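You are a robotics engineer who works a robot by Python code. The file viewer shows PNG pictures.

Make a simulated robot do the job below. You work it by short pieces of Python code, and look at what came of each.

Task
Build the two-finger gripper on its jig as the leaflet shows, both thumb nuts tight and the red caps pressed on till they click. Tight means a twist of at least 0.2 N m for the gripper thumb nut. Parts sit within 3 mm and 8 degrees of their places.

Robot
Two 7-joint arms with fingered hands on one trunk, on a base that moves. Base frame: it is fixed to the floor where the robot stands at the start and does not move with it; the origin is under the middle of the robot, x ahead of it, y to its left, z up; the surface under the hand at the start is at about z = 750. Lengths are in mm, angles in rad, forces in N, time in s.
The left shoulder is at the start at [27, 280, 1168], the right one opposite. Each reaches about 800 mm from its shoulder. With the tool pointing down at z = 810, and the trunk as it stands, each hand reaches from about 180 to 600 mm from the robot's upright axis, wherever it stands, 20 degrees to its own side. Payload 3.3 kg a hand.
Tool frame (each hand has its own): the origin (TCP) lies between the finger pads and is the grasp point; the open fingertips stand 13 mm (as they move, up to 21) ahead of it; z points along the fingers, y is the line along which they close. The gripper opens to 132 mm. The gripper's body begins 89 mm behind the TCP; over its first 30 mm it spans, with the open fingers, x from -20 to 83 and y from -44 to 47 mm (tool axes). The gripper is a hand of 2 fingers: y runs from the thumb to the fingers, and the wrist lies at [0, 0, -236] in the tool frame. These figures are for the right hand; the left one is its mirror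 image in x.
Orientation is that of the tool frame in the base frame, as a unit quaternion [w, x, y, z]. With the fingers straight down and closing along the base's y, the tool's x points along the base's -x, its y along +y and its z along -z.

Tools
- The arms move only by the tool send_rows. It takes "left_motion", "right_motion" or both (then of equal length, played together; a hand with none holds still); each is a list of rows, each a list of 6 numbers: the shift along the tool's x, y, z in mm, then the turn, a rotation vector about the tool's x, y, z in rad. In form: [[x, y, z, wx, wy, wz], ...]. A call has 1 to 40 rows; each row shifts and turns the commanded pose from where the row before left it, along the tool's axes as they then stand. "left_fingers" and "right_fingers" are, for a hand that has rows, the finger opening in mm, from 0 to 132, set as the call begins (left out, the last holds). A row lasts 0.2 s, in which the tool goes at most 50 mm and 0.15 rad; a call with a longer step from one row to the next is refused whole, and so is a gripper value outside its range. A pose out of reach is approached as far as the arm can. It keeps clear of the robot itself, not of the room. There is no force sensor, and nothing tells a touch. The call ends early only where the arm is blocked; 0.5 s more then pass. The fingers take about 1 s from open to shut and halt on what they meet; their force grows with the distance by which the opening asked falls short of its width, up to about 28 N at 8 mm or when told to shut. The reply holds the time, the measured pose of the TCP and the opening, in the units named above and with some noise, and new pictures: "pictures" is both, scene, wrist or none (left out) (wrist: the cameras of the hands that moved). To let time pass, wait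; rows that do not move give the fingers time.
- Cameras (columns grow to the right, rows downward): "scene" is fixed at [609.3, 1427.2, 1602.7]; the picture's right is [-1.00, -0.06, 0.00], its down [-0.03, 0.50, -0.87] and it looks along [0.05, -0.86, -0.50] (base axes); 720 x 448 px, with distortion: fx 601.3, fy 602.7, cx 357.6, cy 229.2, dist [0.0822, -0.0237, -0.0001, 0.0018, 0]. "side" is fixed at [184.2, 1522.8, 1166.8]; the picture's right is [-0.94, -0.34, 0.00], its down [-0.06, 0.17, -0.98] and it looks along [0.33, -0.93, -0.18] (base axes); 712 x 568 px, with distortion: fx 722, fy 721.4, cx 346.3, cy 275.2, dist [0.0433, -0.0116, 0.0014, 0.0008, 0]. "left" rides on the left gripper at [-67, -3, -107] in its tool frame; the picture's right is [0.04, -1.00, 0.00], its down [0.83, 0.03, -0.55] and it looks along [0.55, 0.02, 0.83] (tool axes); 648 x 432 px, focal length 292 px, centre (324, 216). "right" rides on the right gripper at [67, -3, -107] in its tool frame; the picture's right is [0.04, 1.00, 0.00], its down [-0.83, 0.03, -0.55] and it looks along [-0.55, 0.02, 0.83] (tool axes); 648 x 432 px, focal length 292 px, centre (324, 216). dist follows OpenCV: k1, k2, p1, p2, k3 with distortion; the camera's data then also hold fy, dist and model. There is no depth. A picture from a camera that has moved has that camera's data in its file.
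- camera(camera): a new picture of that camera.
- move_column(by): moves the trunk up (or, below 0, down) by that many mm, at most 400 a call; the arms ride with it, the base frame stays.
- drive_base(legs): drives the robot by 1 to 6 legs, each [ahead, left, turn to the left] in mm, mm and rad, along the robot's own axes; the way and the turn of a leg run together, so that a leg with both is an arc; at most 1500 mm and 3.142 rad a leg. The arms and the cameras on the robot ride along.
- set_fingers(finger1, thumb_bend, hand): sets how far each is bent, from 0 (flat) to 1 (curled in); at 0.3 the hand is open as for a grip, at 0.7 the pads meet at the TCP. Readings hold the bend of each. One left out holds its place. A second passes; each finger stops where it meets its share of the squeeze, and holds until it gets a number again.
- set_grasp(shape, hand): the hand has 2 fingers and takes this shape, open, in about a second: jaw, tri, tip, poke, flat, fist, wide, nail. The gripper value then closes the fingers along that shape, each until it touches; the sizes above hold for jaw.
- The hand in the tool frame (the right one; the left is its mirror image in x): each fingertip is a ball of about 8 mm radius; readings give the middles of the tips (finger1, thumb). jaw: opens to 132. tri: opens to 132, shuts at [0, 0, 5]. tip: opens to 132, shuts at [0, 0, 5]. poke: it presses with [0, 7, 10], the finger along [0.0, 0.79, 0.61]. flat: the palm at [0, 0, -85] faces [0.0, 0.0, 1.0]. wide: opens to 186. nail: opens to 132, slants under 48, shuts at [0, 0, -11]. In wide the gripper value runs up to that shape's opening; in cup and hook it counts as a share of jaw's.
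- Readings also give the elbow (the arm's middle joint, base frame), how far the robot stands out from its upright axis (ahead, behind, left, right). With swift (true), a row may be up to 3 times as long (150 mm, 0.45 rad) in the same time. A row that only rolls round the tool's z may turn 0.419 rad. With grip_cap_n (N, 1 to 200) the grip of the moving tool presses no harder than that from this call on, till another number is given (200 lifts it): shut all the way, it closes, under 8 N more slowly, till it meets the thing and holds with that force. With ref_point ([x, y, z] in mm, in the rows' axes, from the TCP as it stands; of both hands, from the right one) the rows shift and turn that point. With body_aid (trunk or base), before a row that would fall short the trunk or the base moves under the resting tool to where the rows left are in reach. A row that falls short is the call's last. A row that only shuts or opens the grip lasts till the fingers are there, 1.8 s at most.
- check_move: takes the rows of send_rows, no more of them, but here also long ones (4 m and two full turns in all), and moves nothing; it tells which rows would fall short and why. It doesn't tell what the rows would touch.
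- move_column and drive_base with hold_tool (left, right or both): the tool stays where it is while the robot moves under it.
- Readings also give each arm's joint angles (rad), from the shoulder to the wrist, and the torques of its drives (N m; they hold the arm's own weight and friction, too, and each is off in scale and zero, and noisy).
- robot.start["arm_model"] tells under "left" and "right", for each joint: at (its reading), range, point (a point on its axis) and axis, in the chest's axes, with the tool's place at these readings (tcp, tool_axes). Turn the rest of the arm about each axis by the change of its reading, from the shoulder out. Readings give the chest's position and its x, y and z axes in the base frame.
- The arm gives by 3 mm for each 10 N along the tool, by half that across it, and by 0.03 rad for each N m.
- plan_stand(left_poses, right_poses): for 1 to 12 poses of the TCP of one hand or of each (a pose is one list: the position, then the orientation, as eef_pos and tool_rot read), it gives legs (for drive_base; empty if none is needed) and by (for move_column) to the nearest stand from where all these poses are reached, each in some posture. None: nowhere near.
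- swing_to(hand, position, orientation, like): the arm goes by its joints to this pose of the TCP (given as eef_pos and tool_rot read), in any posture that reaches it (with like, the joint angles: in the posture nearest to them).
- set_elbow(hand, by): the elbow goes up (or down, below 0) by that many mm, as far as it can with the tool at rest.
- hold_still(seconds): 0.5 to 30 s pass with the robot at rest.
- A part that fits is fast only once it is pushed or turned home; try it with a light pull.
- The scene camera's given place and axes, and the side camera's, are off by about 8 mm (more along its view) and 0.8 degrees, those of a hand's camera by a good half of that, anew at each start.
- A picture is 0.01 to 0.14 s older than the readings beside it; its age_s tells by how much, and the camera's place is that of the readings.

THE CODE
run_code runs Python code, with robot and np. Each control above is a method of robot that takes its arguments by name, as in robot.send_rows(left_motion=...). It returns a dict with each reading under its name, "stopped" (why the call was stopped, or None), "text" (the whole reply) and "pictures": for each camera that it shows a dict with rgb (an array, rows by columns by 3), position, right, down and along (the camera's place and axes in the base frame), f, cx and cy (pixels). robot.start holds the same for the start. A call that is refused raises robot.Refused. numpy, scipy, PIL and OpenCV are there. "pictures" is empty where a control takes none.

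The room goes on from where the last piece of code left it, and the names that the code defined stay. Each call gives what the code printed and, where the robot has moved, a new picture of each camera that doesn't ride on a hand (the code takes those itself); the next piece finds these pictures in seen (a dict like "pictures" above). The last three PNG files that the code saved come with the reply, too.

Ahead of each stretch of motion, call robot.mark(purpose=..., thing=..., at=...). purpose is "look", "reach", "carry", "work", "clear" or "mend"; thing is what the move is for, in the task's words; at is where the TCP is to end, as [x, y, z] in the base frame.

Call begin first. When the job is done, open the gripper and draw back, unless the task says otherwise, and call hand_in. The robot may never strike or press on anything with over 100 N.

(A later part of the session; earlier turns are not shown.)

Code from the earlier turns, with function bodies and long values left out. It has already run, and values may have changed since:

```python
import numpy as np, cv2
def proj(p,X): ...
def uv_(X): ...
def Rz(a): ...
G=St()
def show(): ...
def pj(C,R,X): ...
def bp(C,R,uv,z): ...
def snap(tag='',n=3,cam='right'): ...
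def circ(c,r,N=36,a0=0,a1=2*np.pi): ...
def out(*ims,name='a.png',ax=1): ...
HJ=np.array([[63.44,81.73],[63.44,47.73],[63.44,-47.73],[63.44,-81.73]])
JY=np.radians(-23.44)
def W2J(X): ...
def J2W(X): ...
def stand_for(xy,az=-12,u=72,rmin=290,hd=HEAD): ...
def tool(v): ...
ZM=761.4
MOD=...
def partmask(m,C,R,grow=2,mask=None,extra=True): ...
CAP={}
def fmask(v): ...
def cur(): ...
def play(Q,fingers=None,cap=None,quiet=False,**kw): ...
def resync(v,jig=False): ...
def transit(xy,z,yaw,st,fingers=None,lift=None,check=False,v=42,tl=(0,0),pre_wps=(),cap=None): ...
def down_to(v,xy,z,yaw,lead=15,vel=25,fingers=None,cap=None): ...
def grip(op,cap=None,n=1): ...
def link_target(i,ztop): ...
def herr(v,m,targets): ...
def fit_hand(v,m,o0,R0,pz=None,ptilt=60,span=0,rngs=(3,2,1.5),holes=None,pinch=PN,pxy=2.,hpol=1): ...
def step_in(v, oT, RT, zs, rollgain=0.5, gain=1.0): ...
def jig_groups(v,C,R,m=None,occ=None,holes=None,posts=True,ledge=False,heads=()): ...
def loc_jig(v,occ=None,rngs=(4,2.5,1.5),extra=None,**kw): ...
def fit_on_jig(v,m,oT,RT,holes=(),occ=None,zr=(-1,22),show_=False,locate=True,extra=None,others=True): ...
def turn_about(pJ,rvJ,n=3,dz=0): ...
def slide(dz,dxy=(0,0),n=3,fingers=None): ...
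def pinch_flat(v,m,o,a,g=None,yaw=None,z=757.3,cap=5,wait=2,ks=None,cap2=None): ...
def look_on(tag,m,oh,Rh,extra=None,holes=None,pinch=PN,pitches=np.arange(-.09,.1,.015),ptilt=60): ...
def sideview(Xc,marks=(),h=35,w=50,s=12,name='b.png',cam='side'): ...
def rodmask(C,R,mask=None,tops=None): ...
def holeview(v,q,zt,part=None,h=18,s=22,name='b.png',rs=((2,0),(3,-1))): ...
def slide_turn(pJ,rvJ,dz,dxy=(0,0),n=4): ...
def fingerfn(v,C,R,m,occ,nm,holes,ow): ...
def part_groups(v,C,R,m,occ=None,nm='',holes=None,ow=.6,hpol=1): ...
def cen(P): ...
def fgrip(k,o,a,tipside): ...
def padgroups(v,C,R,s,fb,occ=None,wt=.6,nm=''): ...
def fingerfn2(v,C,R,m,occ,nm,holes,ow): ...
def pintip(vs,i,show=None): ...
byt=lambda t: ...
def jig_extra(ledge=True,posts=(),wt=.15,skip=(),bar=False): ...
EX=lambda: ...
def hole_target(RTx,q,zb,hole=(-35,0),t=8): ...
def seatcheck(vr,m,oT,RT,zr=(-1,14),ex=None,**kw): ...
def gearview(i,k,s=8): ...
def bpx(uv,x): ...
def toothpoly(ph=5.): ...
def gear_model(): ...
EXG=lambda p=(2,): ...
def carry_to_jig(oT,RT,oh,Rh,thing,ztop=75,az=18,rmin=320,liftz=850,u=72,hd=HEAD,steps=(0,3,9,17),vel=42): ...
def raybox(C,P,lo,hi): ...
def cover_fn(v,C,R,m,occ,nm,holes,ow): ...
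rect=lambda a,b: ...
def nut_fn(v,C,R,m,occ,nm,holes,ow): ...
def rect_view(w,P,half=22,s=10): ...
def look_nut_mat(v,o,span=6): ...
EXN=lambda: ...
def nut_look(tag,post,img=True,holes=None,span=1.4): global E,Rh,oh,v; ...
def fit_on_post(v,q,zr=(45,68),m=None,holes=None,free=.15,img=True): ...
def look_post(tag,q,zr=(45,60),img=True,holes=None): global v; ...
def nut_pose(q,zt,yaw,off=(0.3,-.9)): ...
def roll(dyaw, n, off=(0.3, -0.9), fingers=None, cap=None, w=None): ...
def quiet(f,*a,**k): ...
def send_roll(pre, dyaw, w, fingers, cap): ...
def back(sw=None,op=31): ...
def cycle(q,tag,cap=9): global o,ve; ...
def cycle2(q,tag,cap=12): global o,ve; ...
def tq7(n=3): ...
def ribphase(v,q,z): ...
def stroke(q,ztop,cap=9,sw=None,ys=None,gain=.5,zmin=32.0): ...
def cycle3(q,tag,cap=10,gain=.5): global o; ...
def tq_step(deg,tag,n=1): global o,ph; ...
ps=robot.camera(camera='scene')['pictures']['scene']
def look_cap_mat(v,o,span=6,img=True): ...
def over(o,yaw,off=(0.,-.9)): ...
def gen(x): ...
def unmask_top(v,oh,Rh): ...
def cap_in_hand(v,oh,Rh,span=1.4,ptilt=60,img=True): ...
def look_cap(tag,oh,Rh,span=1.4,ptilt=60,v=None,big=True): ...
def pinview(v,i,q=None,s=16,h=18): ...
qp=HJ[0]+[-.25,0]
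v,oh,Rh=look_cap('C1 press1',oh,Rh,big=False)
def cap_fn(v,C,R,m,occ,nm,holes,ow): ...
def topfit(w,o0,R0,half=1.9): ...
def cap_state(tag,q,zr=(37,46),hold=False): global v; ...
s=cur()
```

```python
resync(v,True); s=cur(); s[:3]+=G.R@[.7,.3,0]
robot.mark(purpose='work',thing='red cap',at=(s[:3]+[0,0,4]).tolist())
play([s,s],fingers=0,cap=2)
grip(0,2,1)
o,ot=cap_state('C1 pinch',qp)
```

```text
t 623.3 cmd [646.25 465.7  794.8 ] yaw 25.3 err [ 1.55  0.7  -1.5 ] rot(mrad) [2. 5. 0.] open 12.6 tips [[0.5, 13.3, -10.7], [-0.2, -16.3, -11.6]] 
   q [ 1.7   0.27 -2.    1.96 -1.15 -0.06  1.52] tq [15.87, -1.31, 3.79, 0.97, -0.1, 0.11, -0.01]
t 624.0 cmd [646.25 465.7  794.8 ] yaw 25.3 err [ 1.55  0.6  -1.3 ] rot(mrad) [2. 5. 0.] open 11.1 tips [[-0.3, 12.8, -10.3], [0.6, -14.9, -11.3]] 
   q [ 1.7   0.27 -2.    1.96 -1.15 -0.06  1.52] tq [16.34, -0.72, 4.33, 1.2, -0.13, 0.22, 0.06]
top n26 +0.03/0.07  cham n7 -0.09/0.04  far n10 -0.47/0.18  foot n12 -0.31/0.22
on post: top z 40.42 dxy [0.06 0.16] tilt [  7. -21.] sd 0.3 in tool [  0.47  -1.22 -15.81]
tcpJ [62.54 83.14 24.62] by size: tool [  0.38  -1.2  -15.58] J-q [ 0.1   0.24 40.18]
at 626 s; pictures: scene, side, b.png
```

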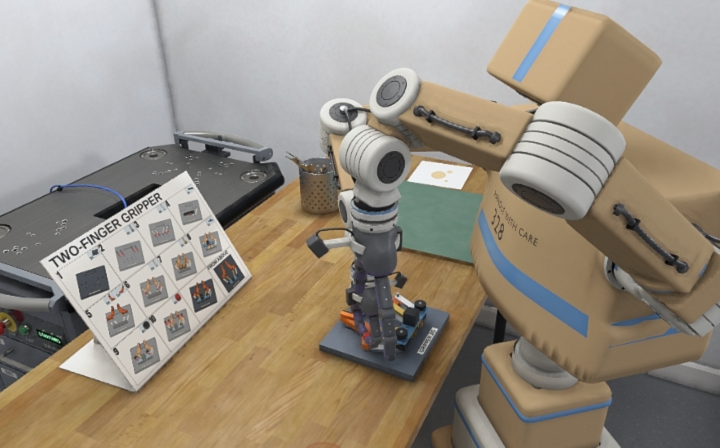

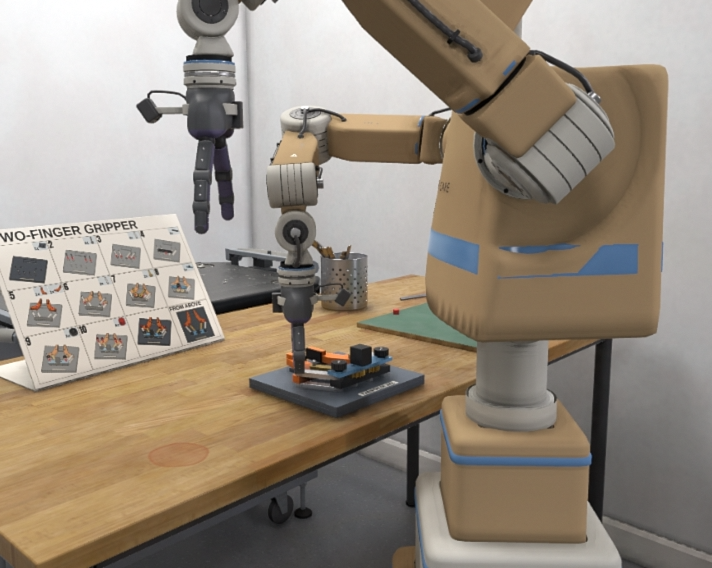

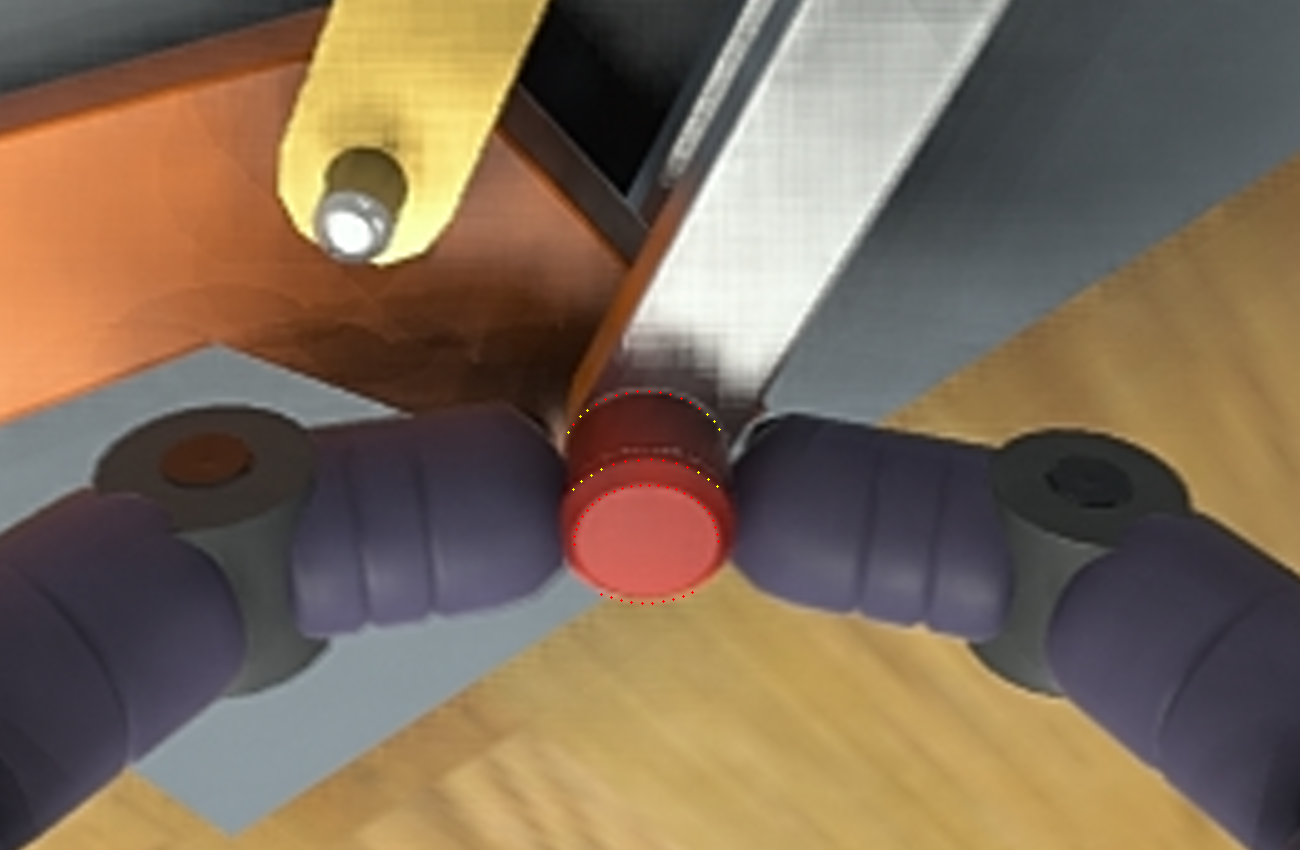

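```python
vb=v; s=cur()
play([s+[0,0,1.3,0,0,0],s+[0,0,2.7,0,0,0],s+[0,0,4,0,0,0]])
o,ot=cap_state('C1 pull',qp)
sideview(J2W(np.r_[HJ[0],30]),name='c.png')
```

```text
t 626.9 cmd [646.25 465.7  798.8 ] yaw 25.3 err [ 0.75  0.6  -2.  ] rot(mrad) [2. 5. 5.] open 6.5 tips [[0.3, 10.7, -9.6], [0.5, -13.9, -10.8]] 
   q [ 1.71  0.27 -1.99  1.97 -1.16 -0.05  1.53] tq [18.46, -1.62, 5.32, 0.75, 0.36, 0.1, 0.08]
top n25 +0.03/0.12  cham n6 -0.09/0.15  far n10 -0.49/0.13  foot n10 -0.33/0.15
on post: top z 40.12 dxy [0.31 0.13] tilt [ 28. -16.] sd 0.32 in tool [ -0.32  -0.62 -13.17]
tcpJ [62.76 82.11 26.95] by size: tool [-3.73 -0.47 -8.17] J-q [ 2.43  2.82 35.12]
at 627 s; pictures: scene, side, b.png, c.png
```

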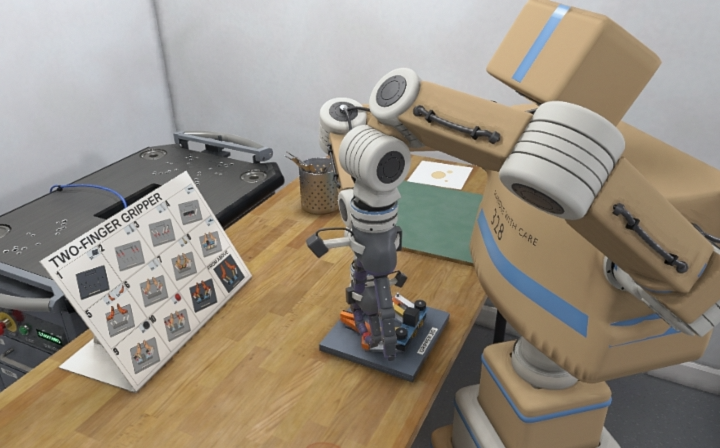

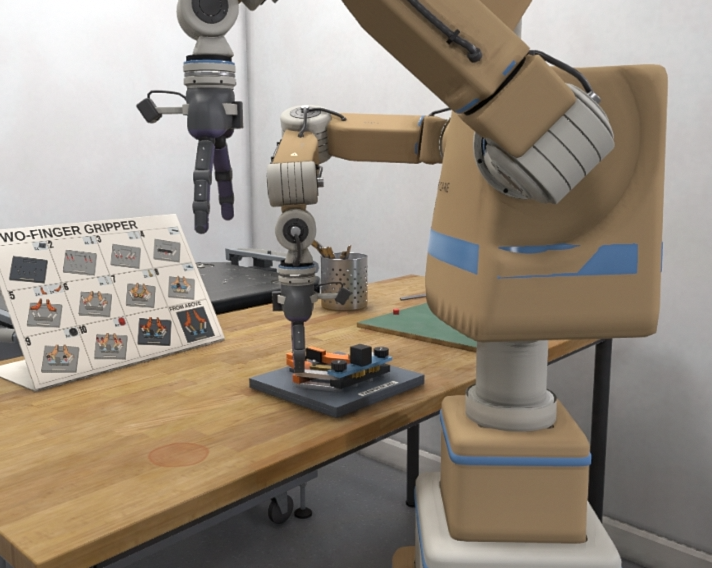

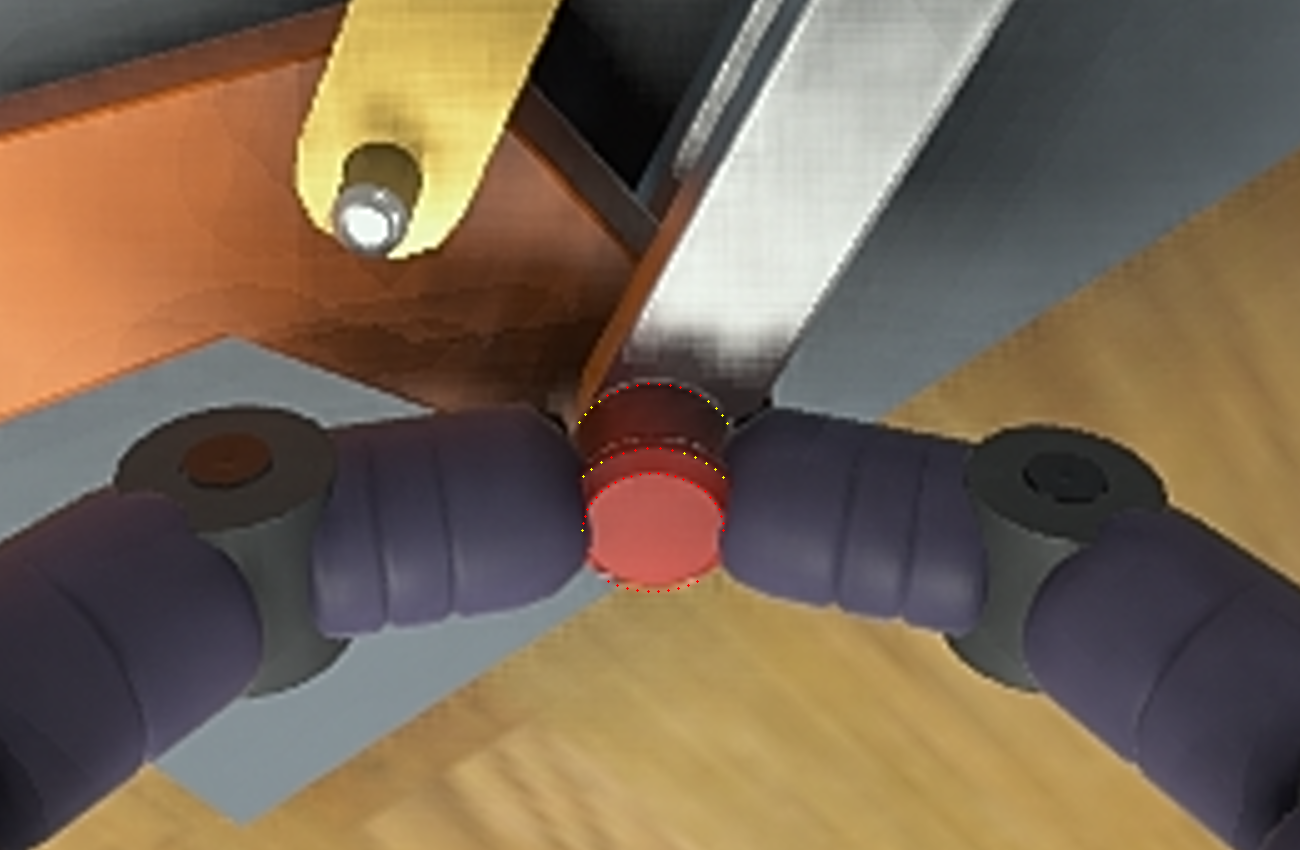

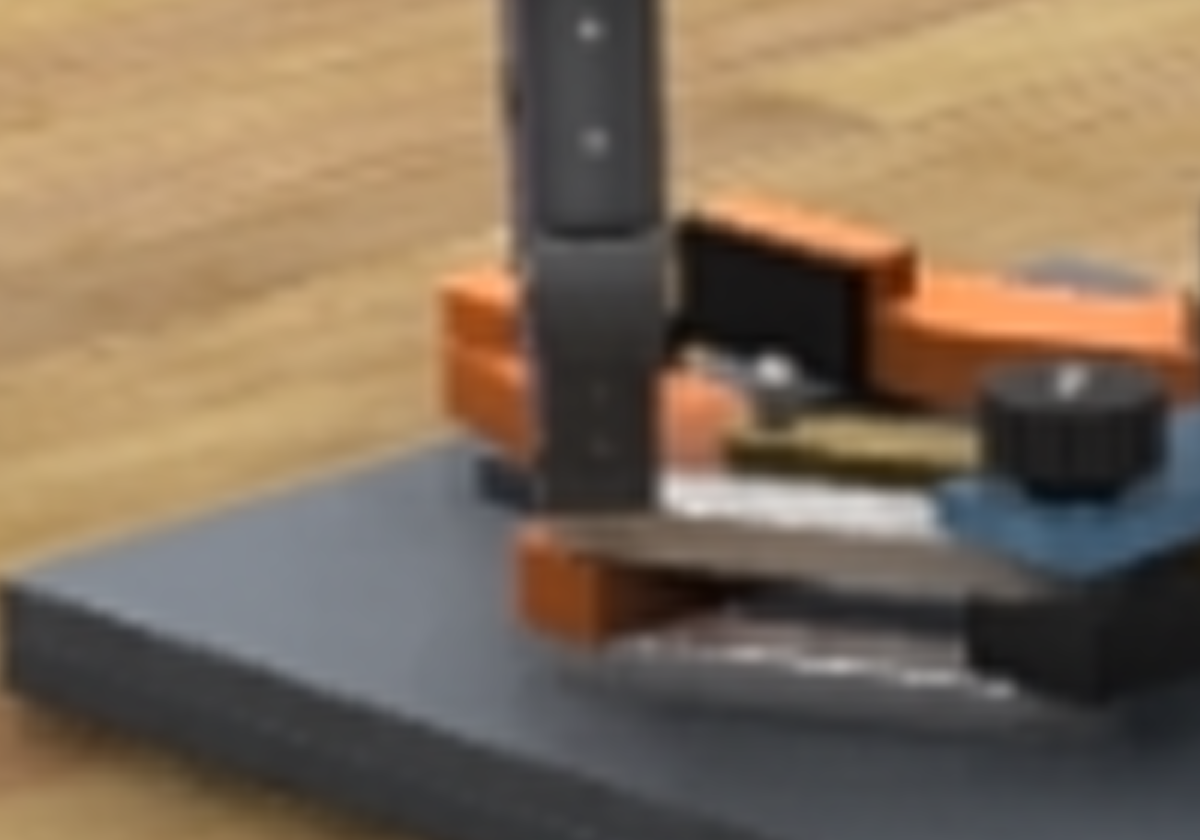

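```python
w=[w for w in G.views if w['tag']=='C1 high'][-1]
pts=np.array([[170,350],[160,300],[120,248],[60,215],[10,207]])/1.5
B=bp(w['C'],w['Rw'],pts,750.); print(B[:,:2], np.linalg.norm(B[:,:2]-CAP['C2'],axis=1))
A=np.c_[2*B[:,:2],np.ones(len(B))]; c=np.linalg.lstsq(A,(B[:,:2]**2).sum(1),rcond=None)[0]; print('cup centre',c[:2],'r',np.sqrt(c[2]+c[:2]@c[:2]),'from C2',c[:2]-CAP['C2'])
o2=look_cap_mat(w,np.r_[CAP['C2'],ZM+12],span=4,img=False)
print(proj(ps,np.array([*c[:2],750.])))
print(stand_for(o2,az=-20,u=72,rmin=310))
```

```text
[[ 797.04 -145.37]
 [ 766.62 -164.94]
 [ 750.6  -192.97]
 [ 754.06 -220.56]
 [ 767.51 -238.85]] [150.14 125.85 125.04 145.39 167.8 ]
cup centre [ 806.18 -200.56] r 55.11956839527516 from C2 [157.12 -80.57]
top n26 +0.02/0.05  cham n14 +0.10/0.07  far n10 +0.13/0.12  foot n18 -0.17/0.04
cap [ 648.95 -120.52  773.4 ] in tool [ -4.37 -65.28  76.47] tcp [599.91 -76.77 849.63]
[[323.05 203.46]]
(array([145.5 , 155.81,   0.3 ]), np.float64(393.99969664642424), np.float64(-20.000000000000004))
at 627 s; pictures: none, as the robot has not moved
```

```python
CAPM=dict(t=12,holes=[],poly=MOD['cap']['poly'],land=False)
G.placed.append((CAPM,np.r_[HJ[0],40.],np.eye(3)))
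def leave_cap(v):
    resync(v,True); s=cur()
    robot.mark(purpose='clear',thing='red cap',at=(s[:3]+[0,0,16]).tolist())
    play([s,s+[0,0,3,0,0,0],s+[0,0,16,0,0,0]],fingers=26,cap=5)
def reach_cap(o,yaw,tag,**kw):
    global v
    st,r_,az_=stand_for(o,**kw); print(st,r_,az_,uv_(st[:2]))
    robot.mark(purpose='reach',thing='red cap',at=[o[0],o[1],759.3])
    r=transit(o,848,yaw,st,lift=858,pre_wps=[cur()+[0,0,20,0,0,0]])
    if r: v=snap(tag+' high'); o=look_cap_mat(v,o,span=8)
    return o
leave_cap(v)
o_,ot=cap_state('C1 released',qp); import shutil; shutil.copy('b.png','c.png')
yawc=np.radians(25)
o=reach_cap(o2,yawc,'C2',az=-20,u=72,rmin=310)
```

```text
t 628.9 cmd [645.94 465.06 812.95] yaw 25.2 err [2.06 1.04 0.95] rot(mrad) [5. 6. 3.] open 25.3 tips [[0.3, 20.3, -9.8], [0.0, -21.7, -11.2]] 
   q [ 1.75  0.29 -1.96  2.   -1.18 -0.02  1.55] tq [16.99, -1.03, 4.42, 0.21, -0.11, 0.03, -0.01]
top n26 +0.01/0.08  cham n14 -0.08/0.13  far n10 -0.45/0.20  foot n14 -0.14/0.21
on post: top z 40.40 dxy [0.18 0.16] tilt [ 19. -12.] sd 0.37 in tool [-0.7  -0.9   4.28]
tcpJ [62.26 81.94 44.69] by size: tool [-1.3  -0.88  5.41] J-q [ 0.56  0.63 39.28]
[145.5  155.81   0.3 ] 393.99969664642424 -20.000000000000004 [ 72.   200.65]
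base [147.7  149.6    0.31] None
t 634.6 cmd [ 652.8 -123.7  848. ] yaw 25.3 err [-1.6  3.2  1.7] rot(mrad) [ 6.  8. -3.] open 25.3 tips [[0.3, 20.3, -9.8], [0.0, -21.7, -11.2]] 
   q [ 1.95  0.92 -2.16  1.65 -1.24  0.19  0.57] tq [16.15, -2.54, 4.4, -0.61, -0.03, -0.06, 0.01]
top n26 +0.00/0.06  cham n14 +0.14/0.05  far n10 +0.06/0.06  foot n18 -0.14/0.17
cap [ 647.97 -120.64  773.4 ] in tool [ 2.76  0.66 76.41] tcp [ 651.29 -120.52  849.79]
at 635 s; pictures: scene, side, c.png, a.png, b.png
```

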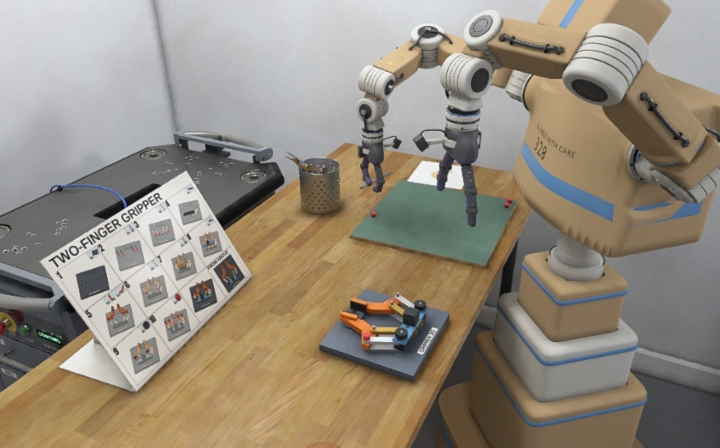

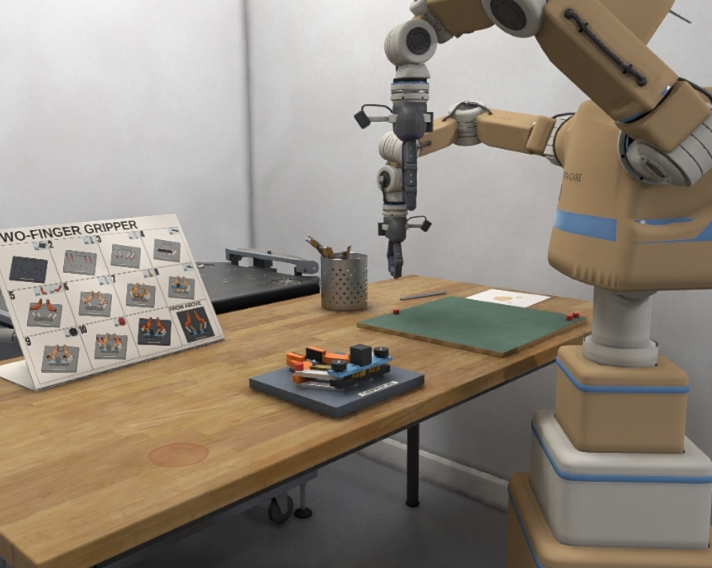

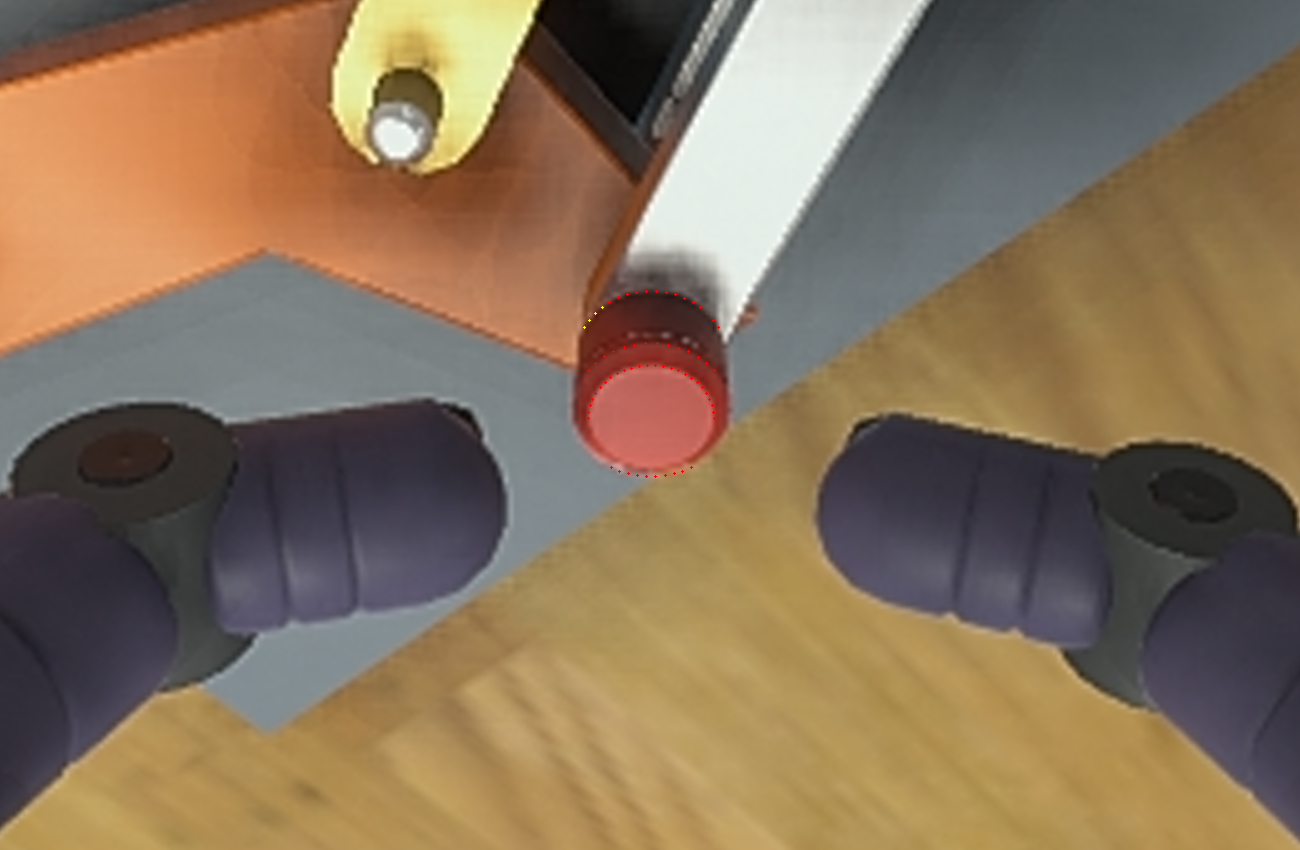

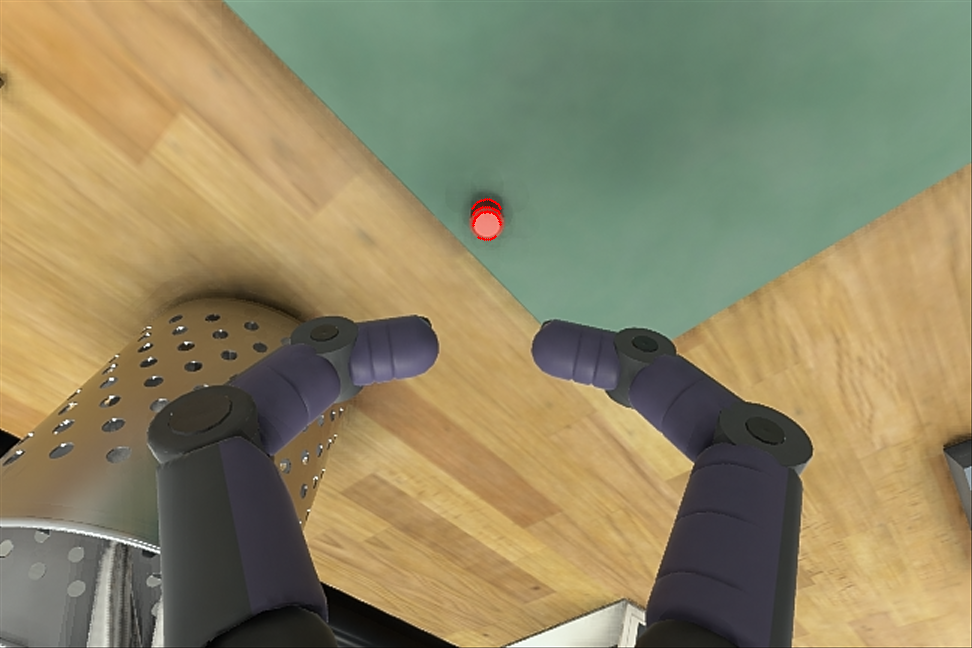

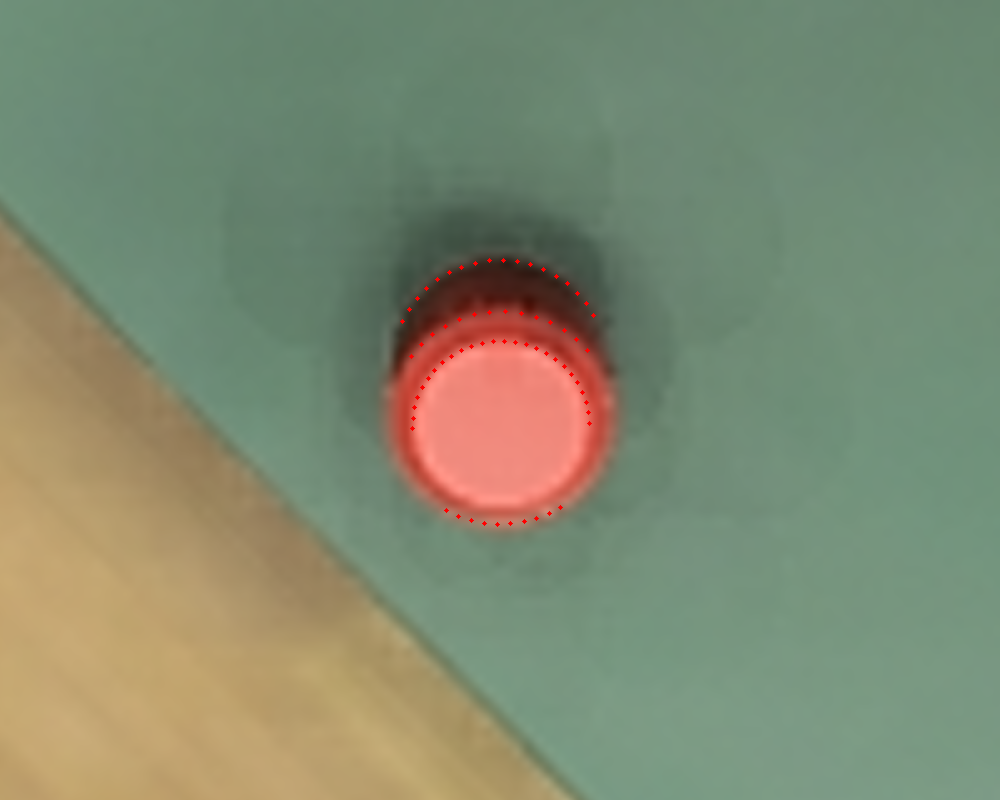

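```python
down_to(v,over(o,yawc),772.5,yawc,lead=15)
v=snap('C2 hover'); o=look_cap_mat(v,o,span=3)
```

```text
t 636.7 cmd [ 647.59 -119.82  772.5 ] yaw 25.0 err [-0.59 -1.48  0.5 ] rot(mrad) [ 2. -2.  1.] open 25.3 tips [[0.3, 20.3, -9.8], [0.0, -21.7, -11.2]] 
   q [ 1.74  0.89 -2.17  1.59 -1.07  0.07  0.56] tq [16.39, -1.67, 4.53, 0.04, 0.0, 0.01, 0.03]
top n26 +0.03/0.08  cham n14 +0.03/0.10  far n10 +0.17/0.04  foot n18 -0.11/0.07
cap [ 649.55 -121.13  773.4 ] in tool [-1.79 -1.14 -0.26] tcp [ 647.44 -120.86  773.14]
at 637 s; pictures: scene, side, a.png, b.png
```

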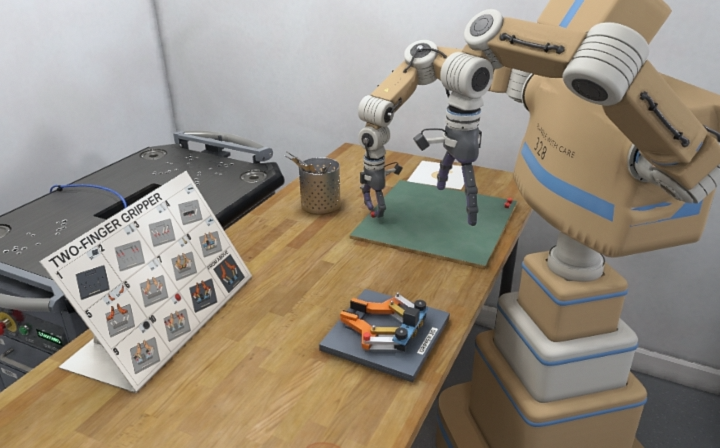

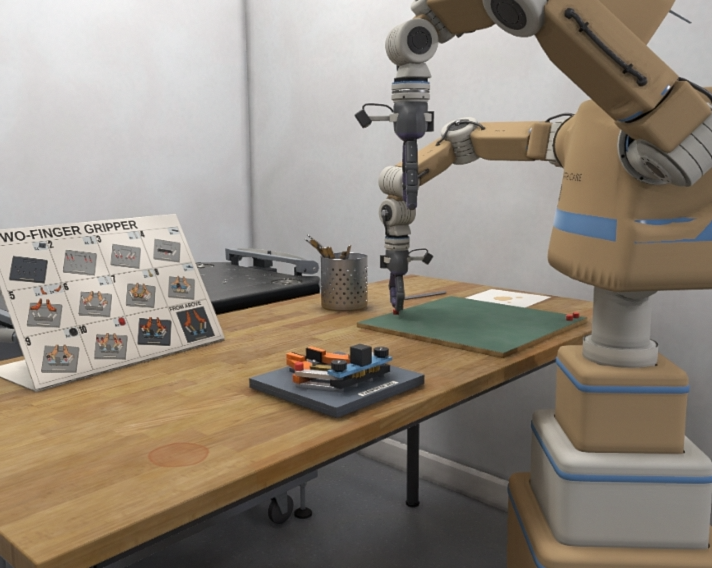

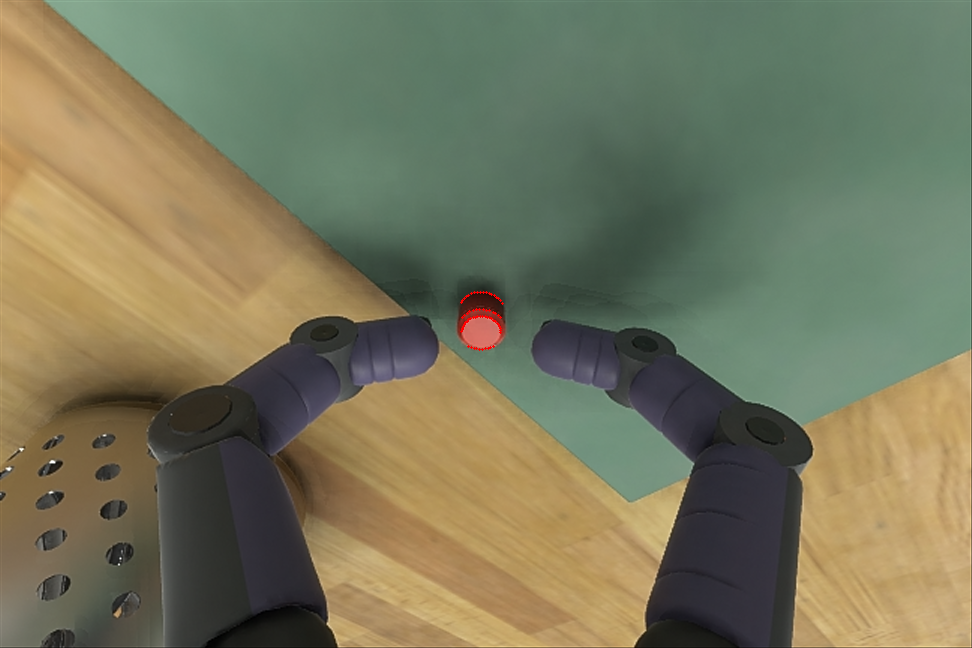

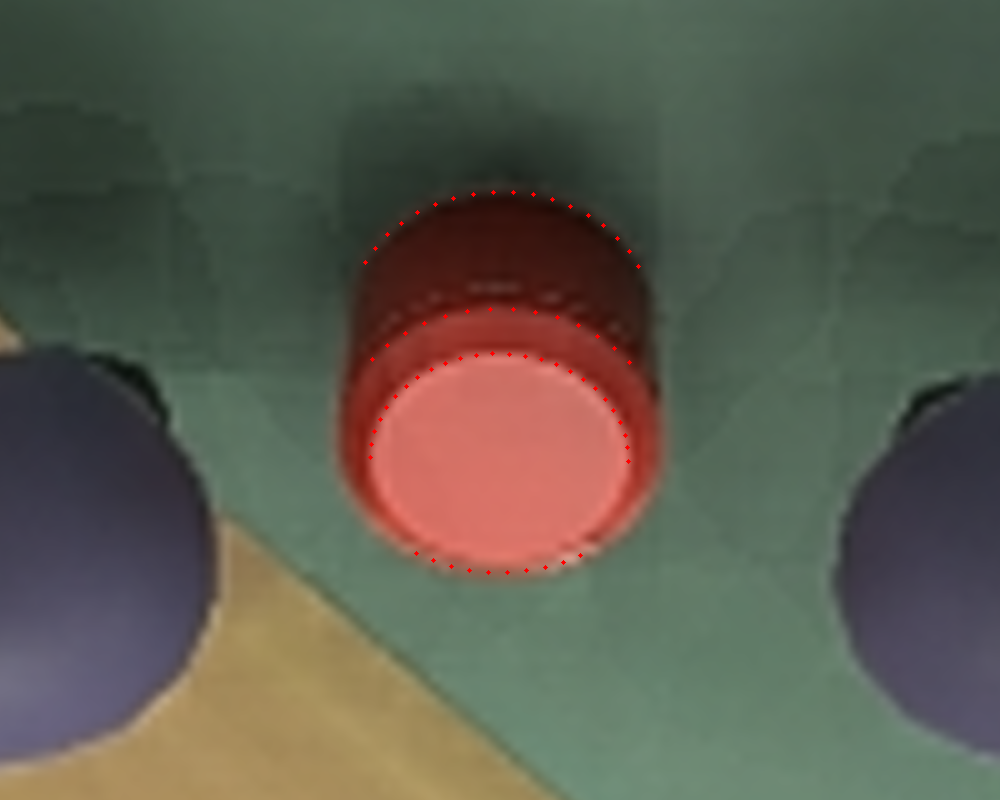

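```python
def onto_cap(tag,off=(-.3,-1.0),z=759.):
    global v,o
    resync(v); t=np.r_[over(o,yawc,off),z,yawc,0,0]; s=cur()
    play([np.r_[t[:2],s[2]-3,t[3:]],np.r_[t[:2],763,t[3:]],t,t])
    v=snap(tag+' at'); o=look_cap_mat(v,o,span=2)
onto_cap('C2')
```

```text
t 637.7 cmd [ 648.85 -120.35  759.  ] yaw 25.0 err [ 0.85 -1.65  0.7 ] rot(mrad) [ 2. -2.  1.] open 25.7 tips [[0.6, 20.4, -10.7], [0.0, -21.7, -11.2]] 
   q [ 1.7   0.87 -2.17  1.55 -1.04  0.07  0.55] tq [14.32, -1.07, 3.44, -1.14, 0.06, -0.26, -0.02]
top n26 +0.00/0.11  cham n14 +0.07/0.07  far n10 +0.09/0.09  foot n18 -0.05/0.10
cap [ 649.23 -121.23  773.4 ] in tool [  0.25   0.62 -13.36] tcp [ 649.72 -121.66  760.04]
at 638 s; pictures: scene, side, a.png, b.png
```

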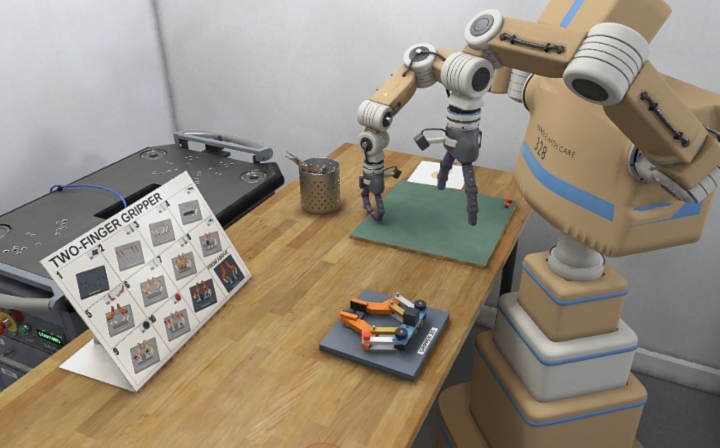

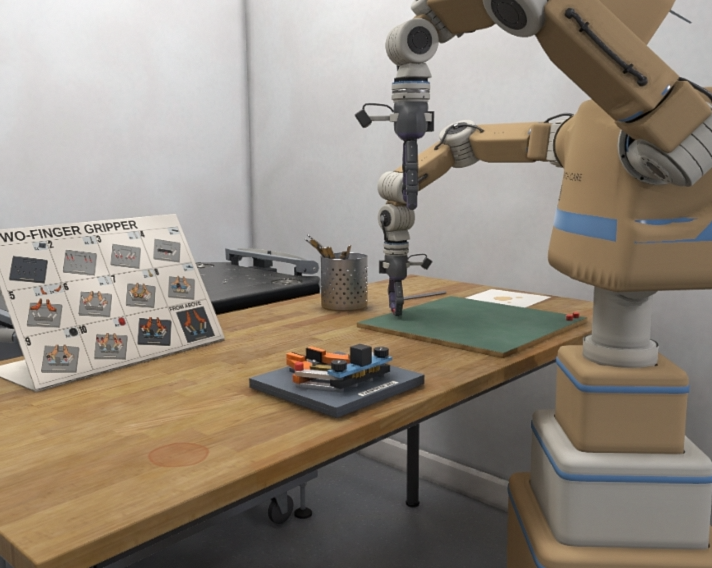

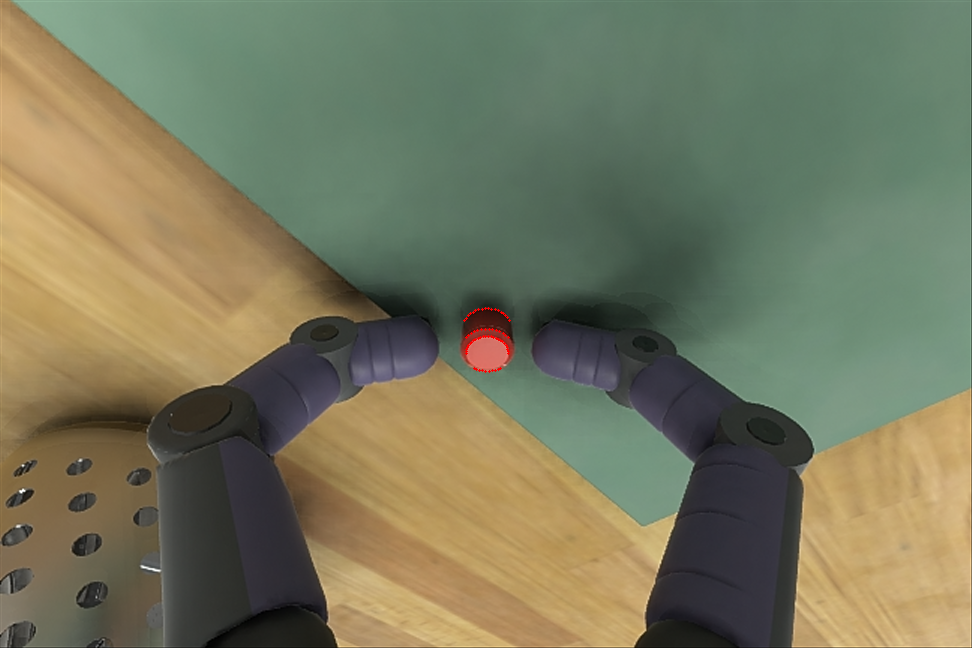

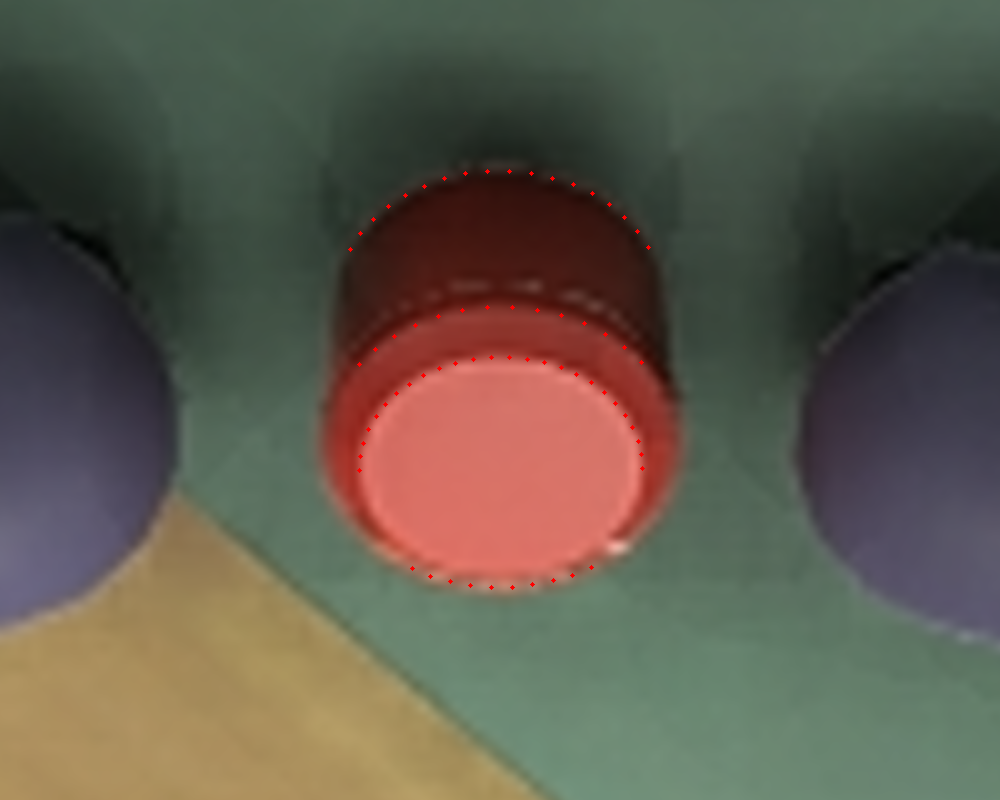

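```python
tp,tR=tool(v); ot=tR.T@(o-tp); print('by size',topfit(v,ot,tR.T)[0])
def pinch_cap(tag,d):
    global v,oh,Rh
    resync(v); s=cur(); s[:3]+=G.R@np.array(d,float)
    play([s],fingers=0,cap=5); grip(0,7,2)
    v=snap(tag+' gripped'); tp,tR=tool(v); oh=tR.T@(o-tp); Rh=tR.T@Rz(yawc); G.zp=(oh[2],.6)
    oh,Rh=cap_in_hand(v,oh,Rh,span=2.1); print('by size',topfit(v,oh,Rh,1.7)[0])
pinch_cap('C2',[.2,1.3,.4])
```

```text
by size [  0.03   0.63 -13.04]
t 638.4 cmd [ 648.99 -120.57  759.64] yaw 25.1 err [ 0.51 -1.23 -0.34] rot(mrad) [-1. -1.  0.] open 18.5 tips [[0.4, 15.5, -10.7], [0.2, -17.8, -10.9]] 
   q [ 1.7   0.87 -2.17  1.55 -1.04  0.06  0.55] tq [14.12, -1.77, 3.21, 0.31, 0.11, 0.15, -0.03]
t 639.3 cmd [ 648.99 -120.57  759.64] yaw 25.1 err [ 0.81 -1.03 -1.44] rot(mrad) [ 1. -1.  0.] open 11.8 tips [[0.3, 11.8, -11.7], [-0.3, -15.1, -12.2]] 
   q [ 1.69  0.87 -2.17  1.55 -1.03  0.06  0.55] tq [14.96, -1.09, 3.73, 0.46, -0.18, 0.05, 0.06]
top n21 +0.02/0.10  cham n10 +0.11/0.08  far n10 +0.05/0.06  foot n17 -0.02/0.08
in hand o [  0.61  -0.98 -15.4 ] zp -15.40 pitch 3 roll 7 change [ 0.06 -1.62 -0.22] [ 5.8 -3.6 -0.4]
by size [  0.73  -0.98 -15.58]
at 639 s; pictures: scene, side, b.png
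```

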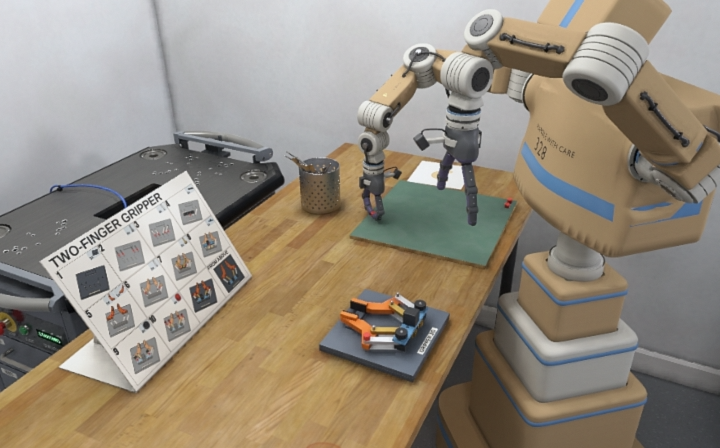

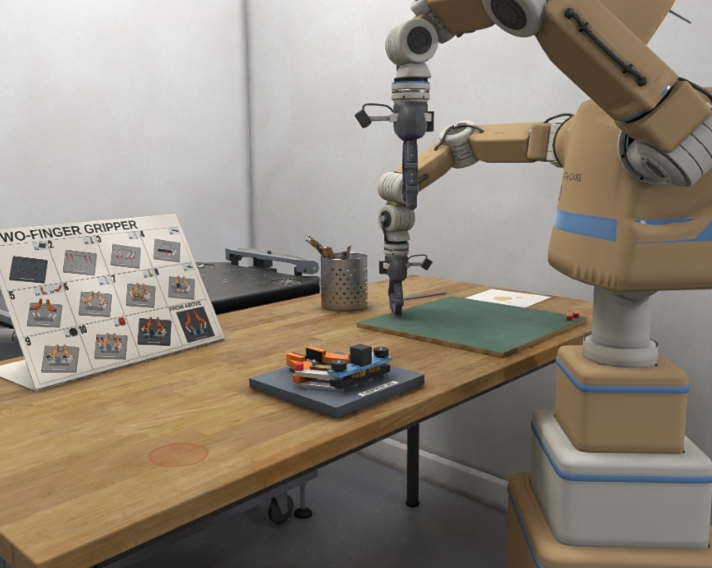

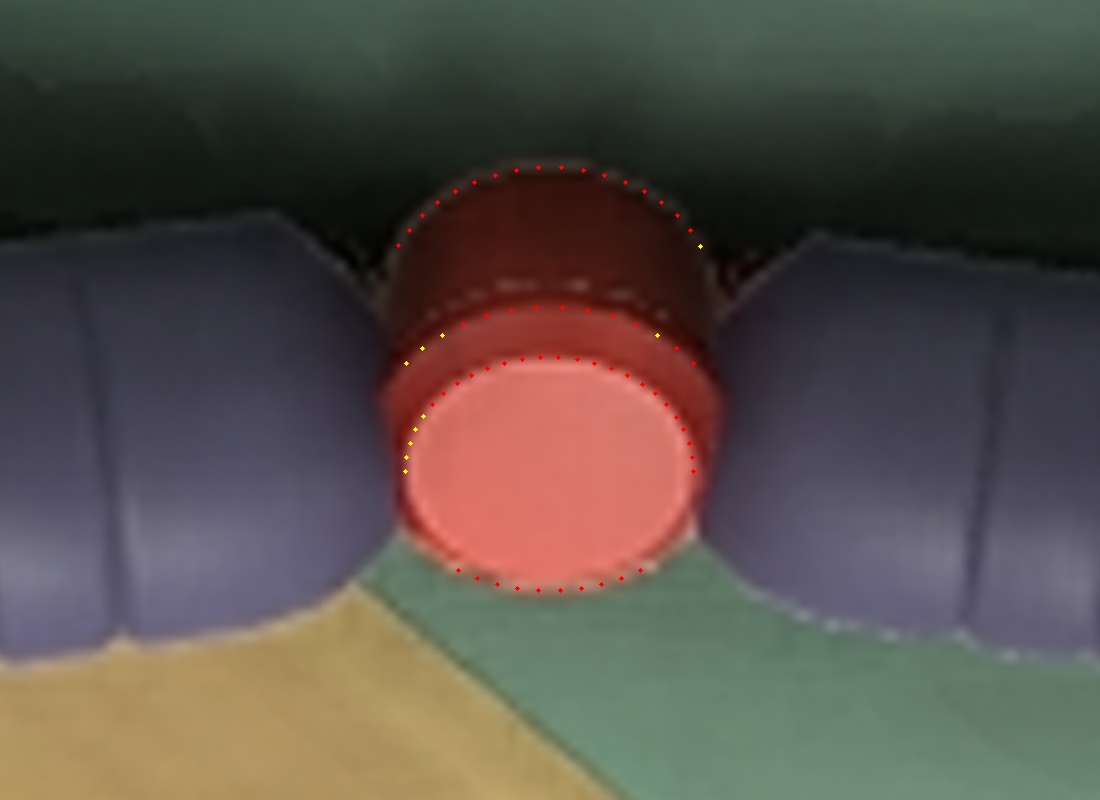

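```python
resync(v); yj=np.radians(26); ip=1
oT=np.r_[HJ[ip],40.]; RT=Rz(yj-JY)
r=carry_to_jig(oT,RT,oh,Rh,'red cap',ztop=88,az=18,rmin=320,liftz=850,u=72)
if r:
    G.zp=(oh[2]+.3,.7); v,oh,Rh=look_cap('C2 over',oh,Rh); herr(v,MOD['cap'],[HJ[ip]]); print('by size',topfit(v,oh,Rh,1.7)[0])
    x1_,im1=pintip([v],ip); out(pinview(v,ip),name='c.png')
```

```text
stand [284.97 479.66   0.3 ] 320 24.441308910509502 q [632.92 434.47 842.6    0.45  -0.01   0.  ]
base [292.1 480.7   0.3] None
t 645.7 cmd [639.82 433.77 842.6 ] yaw 25.7 err [-3.02  0.23 -1.1 ] rot(mrad) [ 3. -2. -2.] open 10.4 tips [[-0.2, 12.0, -11.1], [-0.3, -15.1, -12.2]] 
   q [ 1.8   0.29 -1.91  2.06 -1.23  0.04  1.59] tq [15.76, -1.3, 4.19, -0.15, 0.15, 0.1, -0.04]
top n26 +0.03/0.09  cham n8 -0.07/0.07  far n10 -0.17/0.12  foot n18 -0.00/0.24
in hand o [  0.62  -1.01 -14.89] zp -14.86 pitch 3 roll 26 change [ 0.02 -0.14  0.53] [19.5  0.2 -0. ]
e-x n20 +0.04/0.10  e+x n28 +0.02/0.18  e+y n42 -0.01/0.11  e-y n7 +0.07/0.09  lab n10 +0.08/0.32  ledge n13 -0.22/0.20  pl2 n7 -0.14/0.14  pl5 n62 +0.28/0.12  pl6 n68 +0.66/0.74  pl7 n31 +0.45/0.49  pl9 n57 +0.36/0.72  pl10 n27 +0.99/0.49  pl11 n24 -0.15/0.26
jig fit d [-1.59 -2.28 -0.13  1.06 -6.91 -1.27] sd [0.2  0.17 0.07 0.75 0.88 0.32] 
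  tcpJ [66.37 47.79 71.79] tool-cmd [-4.23 -1.63 -0.81] [ 0.2 -7.7 -2.3]
hole bottoms - pins: [[3.54, -1.27, 74.88]] tilt mrad [  7. -23.]
by size [  0.8   -1.01 -15.14]
arc261 n14 +0.00/0.37  sil261 n12 -0.00/0.24
pin 1 tip offset [-0.3  -0.89] [0.05 0.06]
at 646 s; pictures: scene, side, a.png, b.png, c.png
```

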